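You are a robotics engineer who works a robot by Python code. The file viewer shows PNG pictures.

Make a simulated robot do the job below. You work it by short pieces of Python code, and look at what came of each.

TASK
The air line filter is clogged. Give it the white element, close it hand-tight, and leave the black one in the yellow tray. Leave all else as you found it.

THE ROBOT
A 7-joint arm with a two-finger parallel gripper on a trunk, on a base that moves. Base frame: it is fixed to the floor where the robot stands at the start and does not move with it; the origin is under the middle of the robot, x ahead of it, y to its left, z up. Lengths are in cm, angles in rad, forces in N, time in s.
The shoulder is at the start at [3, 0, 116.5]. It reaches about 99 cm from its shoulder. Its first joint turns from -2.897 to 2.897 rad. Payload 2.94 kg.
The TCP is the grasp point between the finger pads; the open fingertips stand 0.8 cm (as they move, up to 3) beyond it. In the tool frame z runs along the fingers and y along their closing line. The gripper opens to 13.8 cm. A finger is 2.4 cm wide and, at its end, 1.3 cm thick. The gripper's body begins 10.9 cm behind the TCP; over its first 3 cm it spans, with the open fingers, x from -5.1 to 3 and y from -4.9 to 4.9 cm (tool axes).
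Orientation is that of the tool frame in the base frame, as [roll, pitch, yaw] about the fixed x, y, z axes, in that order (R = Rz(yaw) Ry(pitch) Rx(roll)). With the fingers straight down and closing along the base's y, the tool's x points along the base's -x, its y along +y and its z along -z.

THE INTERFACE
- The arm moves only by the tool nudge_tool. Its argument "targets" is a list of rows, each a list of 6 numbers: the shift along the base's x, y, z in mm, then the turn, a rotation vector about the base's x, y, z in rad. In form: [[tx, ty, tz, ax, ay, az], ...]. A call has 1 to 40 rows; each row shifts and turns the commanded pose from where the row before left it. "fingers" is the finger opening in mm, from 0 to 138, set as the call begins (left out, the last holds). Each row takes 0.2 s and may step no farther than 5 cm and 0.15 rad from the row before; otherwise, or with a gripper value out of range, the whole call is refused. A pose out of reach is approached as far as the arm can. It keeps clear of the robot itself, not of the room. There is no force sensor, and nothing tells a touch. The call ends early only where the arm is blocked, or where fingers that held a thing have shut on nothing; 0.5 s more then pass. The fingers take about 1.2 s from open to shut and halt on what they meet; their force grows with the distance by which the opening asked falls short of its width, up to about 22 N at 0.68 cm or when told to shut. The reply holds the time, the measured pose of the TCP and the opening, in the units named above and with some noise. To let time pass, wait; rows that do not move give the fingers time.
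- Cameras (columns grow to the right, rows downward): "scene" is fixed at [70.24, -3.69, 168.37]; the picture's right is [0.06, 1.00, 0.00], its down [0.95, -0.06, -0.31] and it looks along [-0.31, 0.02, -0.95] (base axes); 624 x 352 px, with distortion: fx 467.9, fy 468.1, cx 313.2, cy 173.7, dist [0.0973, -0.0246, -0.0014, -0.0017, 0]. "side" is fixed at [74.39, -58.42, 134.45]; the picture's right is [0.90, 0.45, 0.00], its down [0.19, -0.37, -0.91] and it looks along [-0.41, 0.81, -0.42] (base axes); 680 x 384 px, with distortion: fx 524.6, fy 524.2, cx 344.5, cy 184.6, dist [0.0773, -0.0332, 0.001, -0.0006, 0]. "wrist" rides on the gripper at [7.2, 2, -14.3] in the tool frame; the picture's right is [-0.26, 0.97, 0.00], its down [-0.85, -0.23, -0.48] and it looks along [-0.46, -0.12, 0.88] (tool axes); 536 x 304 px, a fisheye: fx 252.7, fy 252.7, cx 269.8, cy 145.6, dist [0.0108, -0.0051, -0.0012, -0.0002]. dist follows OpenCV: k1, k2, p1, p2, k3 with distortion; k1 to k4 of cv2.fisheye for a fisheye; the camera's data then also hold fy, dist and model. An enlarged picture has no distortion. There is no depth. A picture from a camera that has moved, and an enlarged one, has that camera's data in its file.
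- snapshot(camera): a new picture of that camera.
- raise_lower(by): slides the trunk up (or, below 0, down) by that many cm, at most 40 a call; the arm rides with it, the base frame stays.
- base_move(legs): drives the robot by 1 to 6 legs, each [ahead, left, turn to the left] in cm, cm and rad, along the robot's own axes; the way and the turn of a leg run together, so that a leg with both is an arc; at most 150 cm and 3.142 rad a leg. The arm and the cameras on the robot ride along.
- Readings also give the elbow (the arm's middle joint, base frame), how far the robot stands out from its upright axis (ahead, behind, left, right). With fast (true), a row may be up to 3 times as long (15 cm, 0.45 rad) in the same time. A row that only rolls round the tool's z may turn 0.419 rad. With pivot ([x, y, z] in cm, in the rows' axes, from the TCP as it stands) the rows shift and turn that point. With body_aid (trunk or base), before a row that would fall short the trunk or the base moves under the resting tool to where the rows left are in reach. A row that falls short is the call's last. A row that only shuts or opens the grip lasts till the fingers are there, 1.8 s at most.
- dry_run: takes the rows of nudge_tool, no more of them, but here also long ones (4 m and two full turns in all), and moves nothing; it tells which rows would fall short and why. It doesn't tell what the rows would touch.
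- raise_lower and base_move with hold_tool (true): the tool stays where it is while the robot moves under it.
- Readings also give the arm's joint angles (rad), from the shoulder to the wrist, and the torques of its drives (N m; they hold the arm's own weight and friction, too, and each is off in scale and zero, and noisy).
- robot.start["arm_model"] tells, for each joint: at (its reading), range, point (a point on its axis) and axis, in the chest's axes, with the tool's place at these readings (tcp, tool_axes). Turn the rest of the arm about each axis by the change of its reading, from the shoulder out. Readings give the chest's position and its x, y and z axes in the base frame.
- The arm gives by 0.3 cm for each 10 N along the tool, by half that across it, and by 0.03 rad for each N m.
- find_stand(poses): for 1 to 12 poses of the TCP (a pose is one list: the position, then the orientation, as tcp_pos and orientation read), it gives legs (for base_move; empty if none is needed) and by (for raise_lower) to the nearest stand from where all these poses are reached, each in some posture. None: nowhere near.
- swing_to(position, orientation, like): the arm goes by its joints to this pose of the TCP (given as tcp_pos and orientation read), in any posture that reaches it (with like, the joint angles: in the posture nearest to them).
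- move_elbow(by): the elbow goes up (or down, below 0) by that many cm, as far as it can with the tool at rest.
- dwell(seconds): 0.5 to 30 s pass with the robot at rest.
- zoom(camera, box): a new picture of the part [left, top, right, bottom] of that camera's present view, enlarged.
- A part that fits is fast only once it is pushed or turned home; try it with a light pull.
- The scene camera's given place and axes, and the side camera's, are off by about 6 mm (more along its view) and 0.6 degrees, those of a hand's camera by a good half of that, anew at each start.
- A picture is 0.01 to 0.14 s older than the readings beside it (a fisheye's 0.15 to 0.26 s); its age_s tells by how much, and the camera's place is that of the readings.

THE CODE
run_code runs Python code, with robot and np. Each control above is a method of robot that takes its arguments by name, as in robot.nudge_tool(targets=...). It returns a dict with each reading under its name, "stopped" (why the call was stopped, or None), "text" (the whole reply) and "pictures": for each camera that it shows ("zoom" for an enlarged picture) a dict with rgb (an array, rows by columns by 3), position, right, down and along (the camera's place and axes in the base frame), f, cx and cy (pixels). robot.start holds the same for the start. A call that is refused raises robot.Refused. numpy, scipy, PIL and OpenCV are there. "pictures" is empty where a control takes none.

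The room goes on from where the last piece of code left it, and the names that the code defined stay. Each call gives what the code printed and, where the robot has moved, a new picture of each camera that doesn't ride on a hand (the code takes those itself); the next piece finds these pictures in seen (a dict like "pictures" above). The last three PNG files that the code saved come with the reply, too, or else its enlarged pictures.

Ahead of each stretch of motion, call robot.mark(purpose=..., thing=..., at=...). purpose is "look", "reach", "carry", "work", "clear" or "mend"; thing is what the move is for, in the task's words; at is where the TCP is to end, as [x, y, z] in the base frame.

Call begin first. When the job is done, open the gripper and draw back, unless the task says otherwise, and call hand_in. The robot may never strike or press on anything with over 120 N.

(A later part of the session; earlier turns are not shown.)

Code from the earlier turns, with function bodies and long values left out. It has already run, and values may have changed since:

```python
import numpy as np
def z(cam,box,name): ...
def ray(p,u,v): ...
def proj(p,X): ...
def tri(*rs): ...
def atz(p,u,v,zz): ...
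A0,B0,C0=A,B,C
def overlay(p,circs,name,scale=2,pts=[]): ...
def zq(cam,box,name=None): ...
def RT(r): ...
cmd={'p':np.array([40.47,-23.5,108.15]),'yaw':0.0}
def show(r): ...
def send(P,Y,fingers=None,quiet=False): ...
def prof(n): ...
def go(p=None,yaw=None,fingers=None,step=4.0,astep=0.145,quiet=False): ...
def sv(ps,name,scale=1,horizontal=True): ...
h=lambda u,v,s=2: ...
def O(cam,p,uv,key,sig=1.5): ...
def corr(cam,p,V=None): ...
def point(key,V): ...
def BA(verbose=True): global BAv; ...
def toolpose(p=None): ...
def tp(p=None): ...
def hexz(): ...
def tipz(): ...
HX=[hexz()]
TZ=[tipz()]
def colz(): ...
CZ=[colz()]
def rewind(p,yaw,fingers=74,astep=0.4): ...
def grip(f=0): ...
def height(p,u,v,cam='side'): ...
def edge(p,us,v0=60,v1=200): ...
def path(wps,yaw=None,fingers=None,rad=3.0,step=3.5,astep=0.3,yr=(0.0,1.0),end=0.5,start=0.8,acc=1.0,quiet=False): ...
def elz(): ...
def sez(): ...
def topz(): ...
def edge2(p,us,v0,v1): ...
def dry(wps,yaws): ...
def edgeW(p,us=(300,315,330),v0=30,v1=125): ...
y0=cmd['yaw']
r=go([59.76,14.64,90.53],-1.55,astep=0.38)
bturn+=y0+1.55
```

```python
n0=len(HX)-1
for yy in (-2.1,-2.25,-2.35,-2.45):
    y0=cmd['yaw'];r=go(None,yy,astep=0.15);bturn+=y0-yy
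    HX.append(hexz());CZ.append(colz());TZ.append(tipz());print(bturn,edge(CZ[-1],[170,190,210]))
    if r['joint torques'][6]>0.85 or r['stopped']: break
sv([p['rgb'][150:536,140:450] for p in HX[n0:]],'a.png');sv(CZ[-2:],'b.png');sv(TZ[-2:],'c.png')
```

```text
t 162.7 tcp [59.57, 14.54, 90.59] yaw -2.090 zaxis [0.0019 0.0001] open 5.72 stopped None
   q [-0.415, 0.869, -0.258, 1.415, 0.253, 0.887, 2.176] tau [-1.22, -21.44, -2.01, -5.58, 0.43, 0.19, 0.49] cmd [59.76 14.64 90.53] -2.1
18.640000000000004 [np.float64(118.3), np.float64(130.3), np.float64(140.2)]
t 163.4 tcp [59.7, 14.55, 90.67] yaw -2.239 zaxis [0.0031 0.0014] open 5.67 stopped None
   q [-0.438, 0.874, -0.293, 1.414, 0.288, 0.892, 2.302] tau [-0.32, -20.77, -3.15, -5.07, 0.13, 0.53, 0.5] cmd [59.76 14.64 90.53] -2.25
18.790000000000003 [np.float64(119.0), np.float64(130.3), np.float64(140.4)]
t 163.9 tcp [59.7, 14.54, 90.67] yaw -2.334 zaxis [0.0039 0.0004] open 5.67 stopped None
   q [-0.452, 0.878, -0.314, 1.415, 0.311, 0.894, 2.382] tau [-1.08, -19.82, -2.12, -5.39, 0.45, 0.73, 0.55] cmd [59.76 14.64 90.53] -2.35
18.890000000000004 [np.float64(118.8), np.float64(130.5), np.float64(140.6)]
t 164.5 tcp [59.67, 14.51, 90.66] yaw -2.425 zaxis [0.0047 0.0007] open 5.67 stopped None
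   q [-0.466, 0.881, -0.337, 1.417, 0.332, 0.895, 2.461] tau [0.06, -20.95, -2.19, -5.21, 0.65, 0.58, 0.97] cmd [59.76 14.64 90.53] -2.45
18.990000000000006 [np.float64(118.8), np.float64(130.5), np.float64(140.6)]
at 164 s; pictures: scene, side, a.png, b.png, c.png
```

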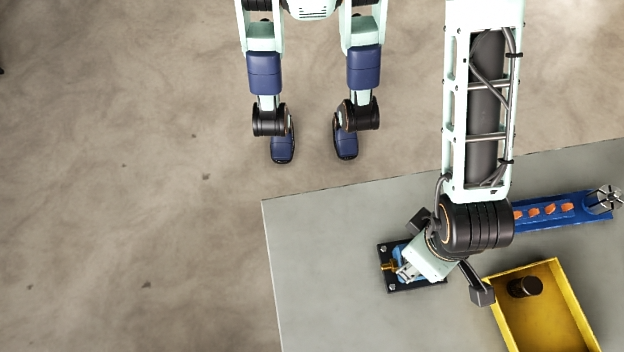

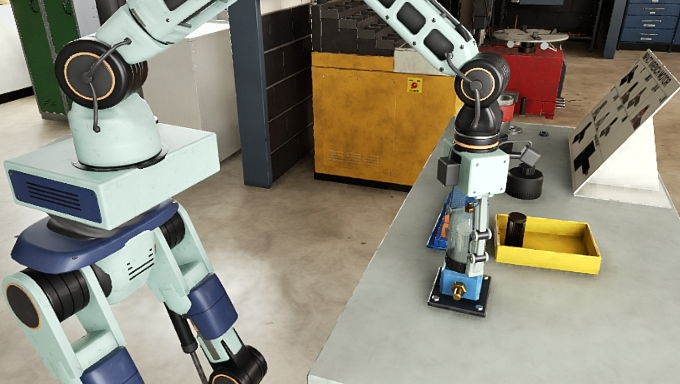

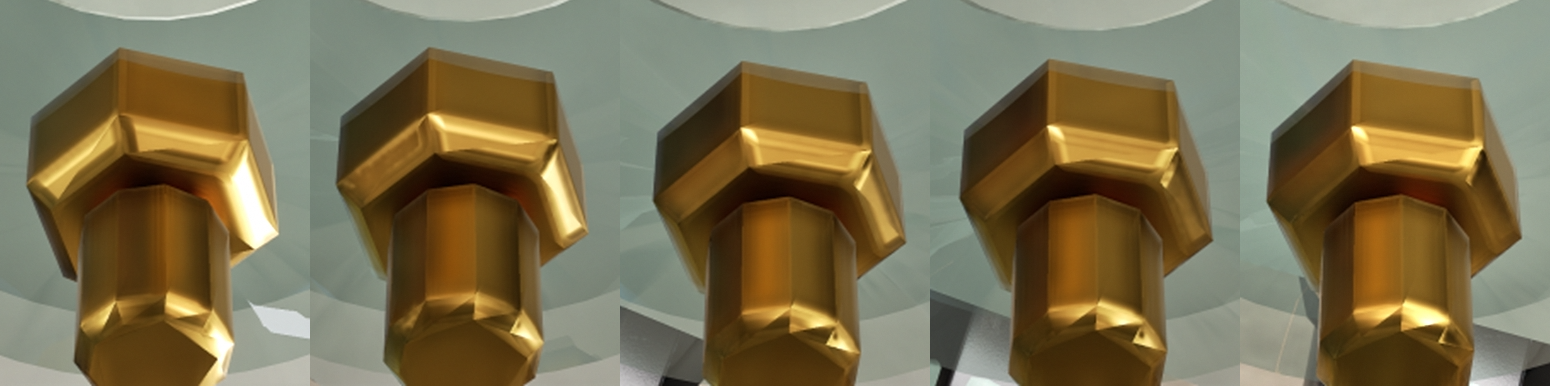

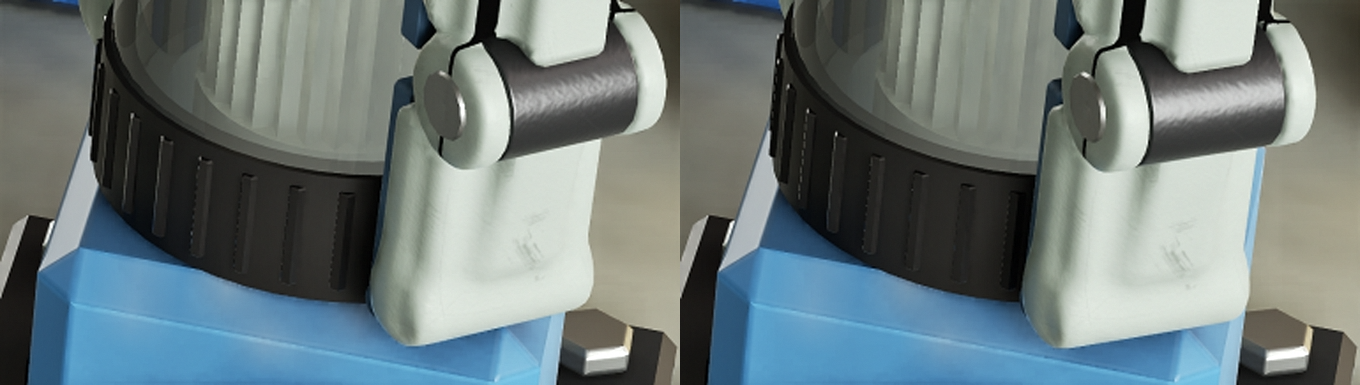

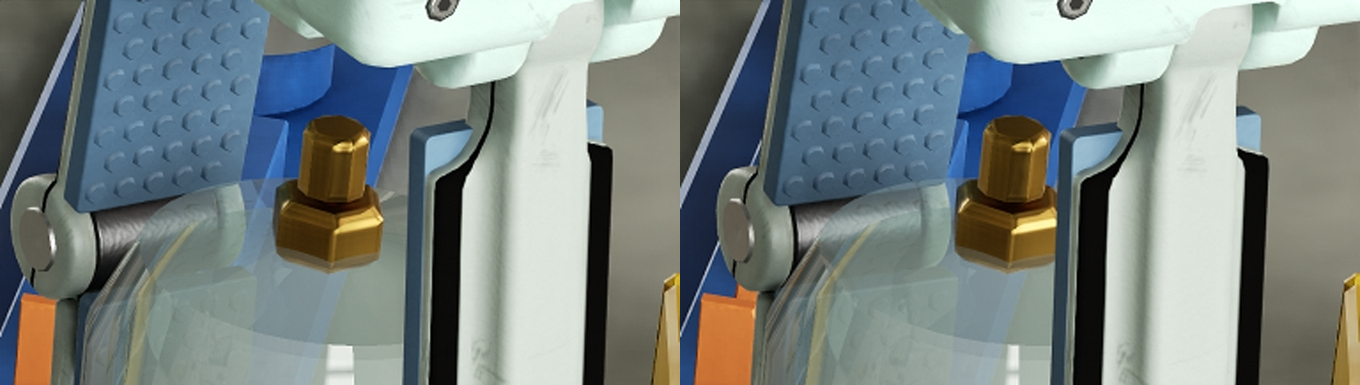

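```python
robot.mark(purpose='clear',thing='air line filter bowl',at=[52,2,108])
r=grip(90)
r=path([[59.76,14.64,106.0],[52,2,108]],yaw=-2.45,rad=3.0,end=0.8,step=3.5,start=0.6,acc=0.8,astep=0.145)
Bf=zq('side',[430,195,500,265]);Cf=zq('side',[425,245,495,320])
sv([np.concatenate([B0['rgb'],Bf['rgb']],1),np.concatenate([C0['rgb'],Cf['rgb']],1)],'a.png',horizontal=False)
Ff=zq('scene',[360,175,624,352]);sv([Ff],'b.png',2)
print(edge2(C0,[310,330,350,370,390,410],60,120),edge2(Cf,[310,330,350,370,390,410],60,120))
```

```text
t 165.2 tcp [59.53, 14.67, 90.63] yaw -2.451 zaxis [0.0019 0.0008] open 8.96 stopped None
   q [-0.468, 0.883, -0.34, 1.412, 0.337, 0.902, 2.482] tau [0.05, -20.7, -3.24, -6.9, -0.05, 0.02, 0.25] cmd [59.76 14.64 90.53] -2.45
t 168.3 tcp [51.98, 2.11, 108.09] yaw -2.451 zaxis [0.0019 0.0008] open 8.96 stopped None
   q [-0.387, 0.407, -0.445, 1.684, 0.195, 1.093, 2.334] tau [-0.5, -14.67, -2.0, -7.41, -0.19, 0.06, 0.28] cmd [ 52.   2. 108.] -2.45
[80.13 88.04 92.86 95.26 95.34 92.74] [80.28 88.3  93.   95.38 95.46 92.85]
at 168 s; pictures: scene, side, a.png, b.png
```

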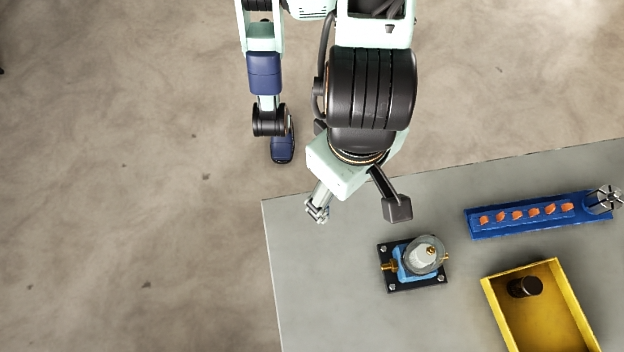

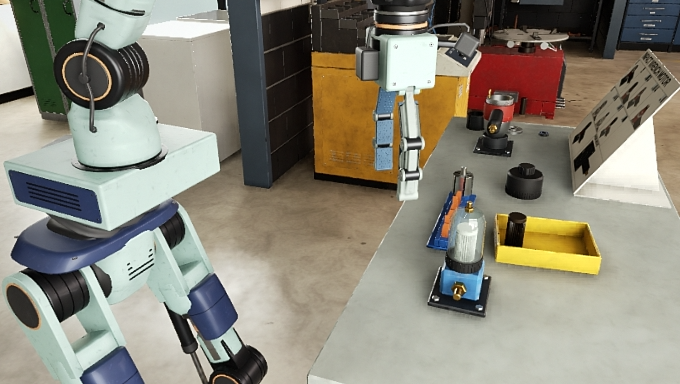

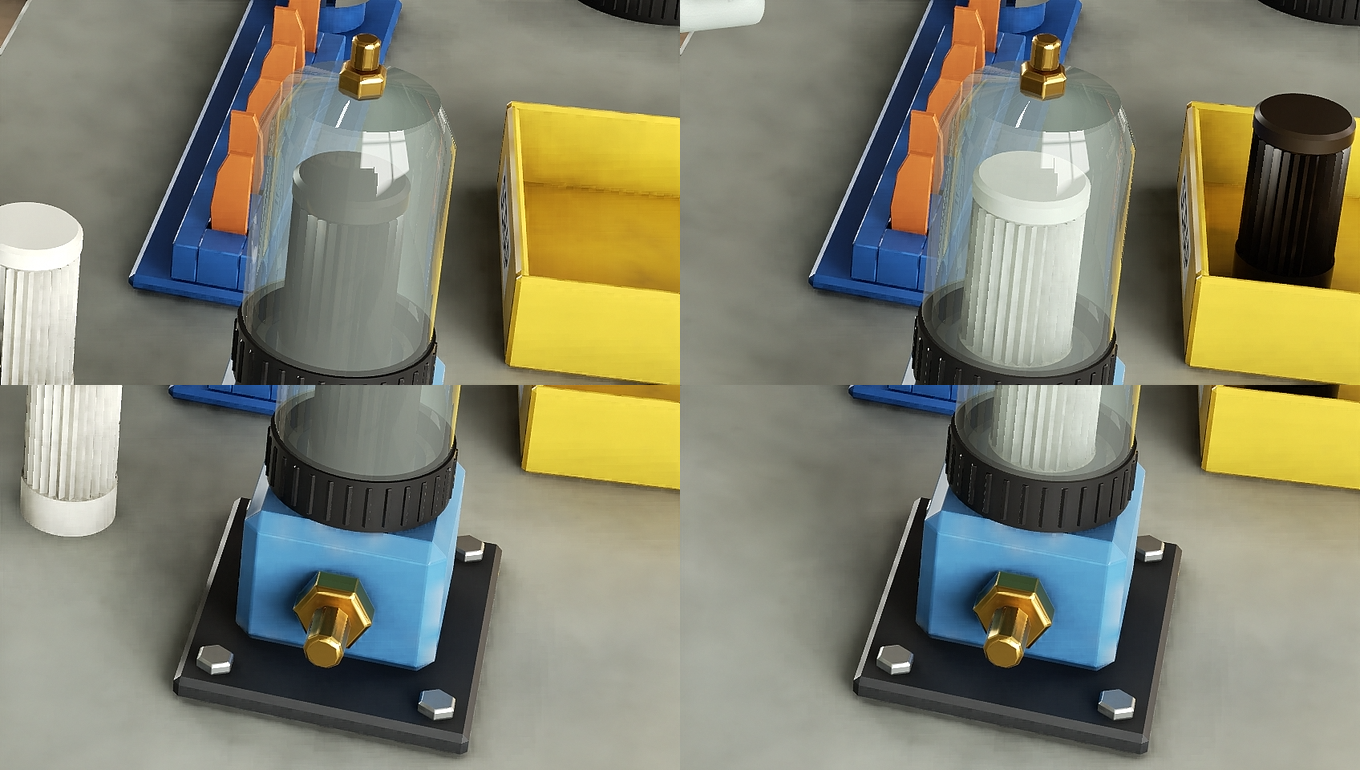

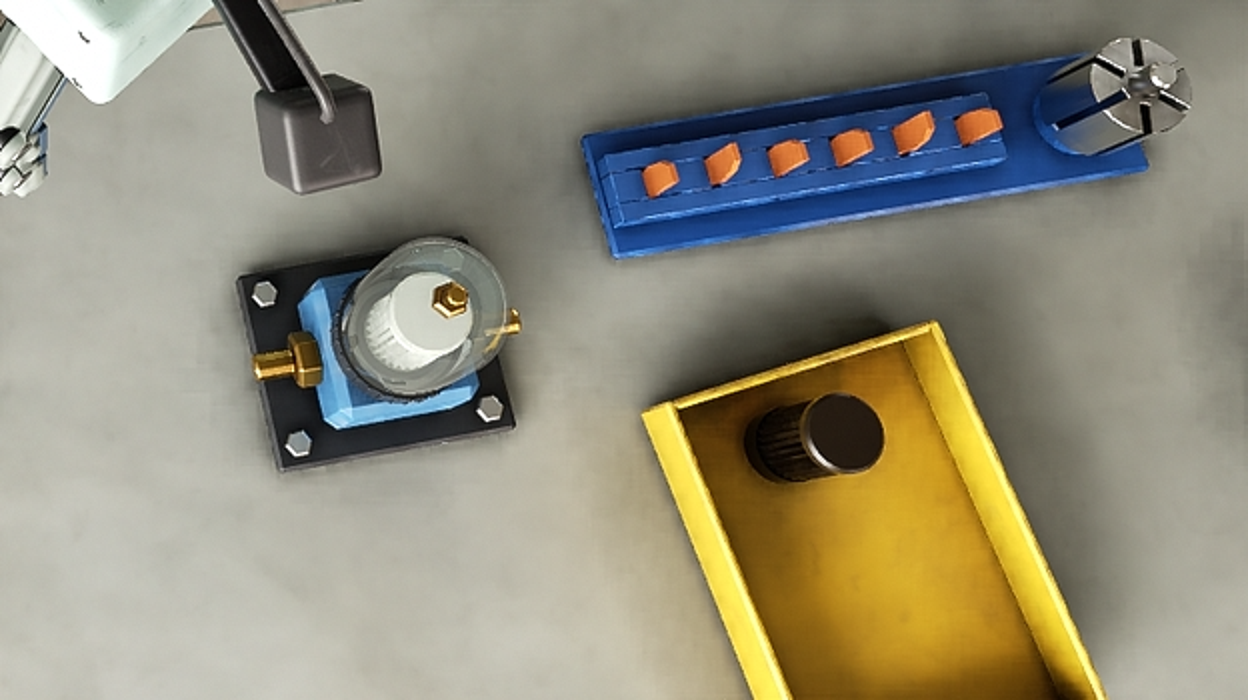

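Request:
hand_in()

```text
Handed in.
```

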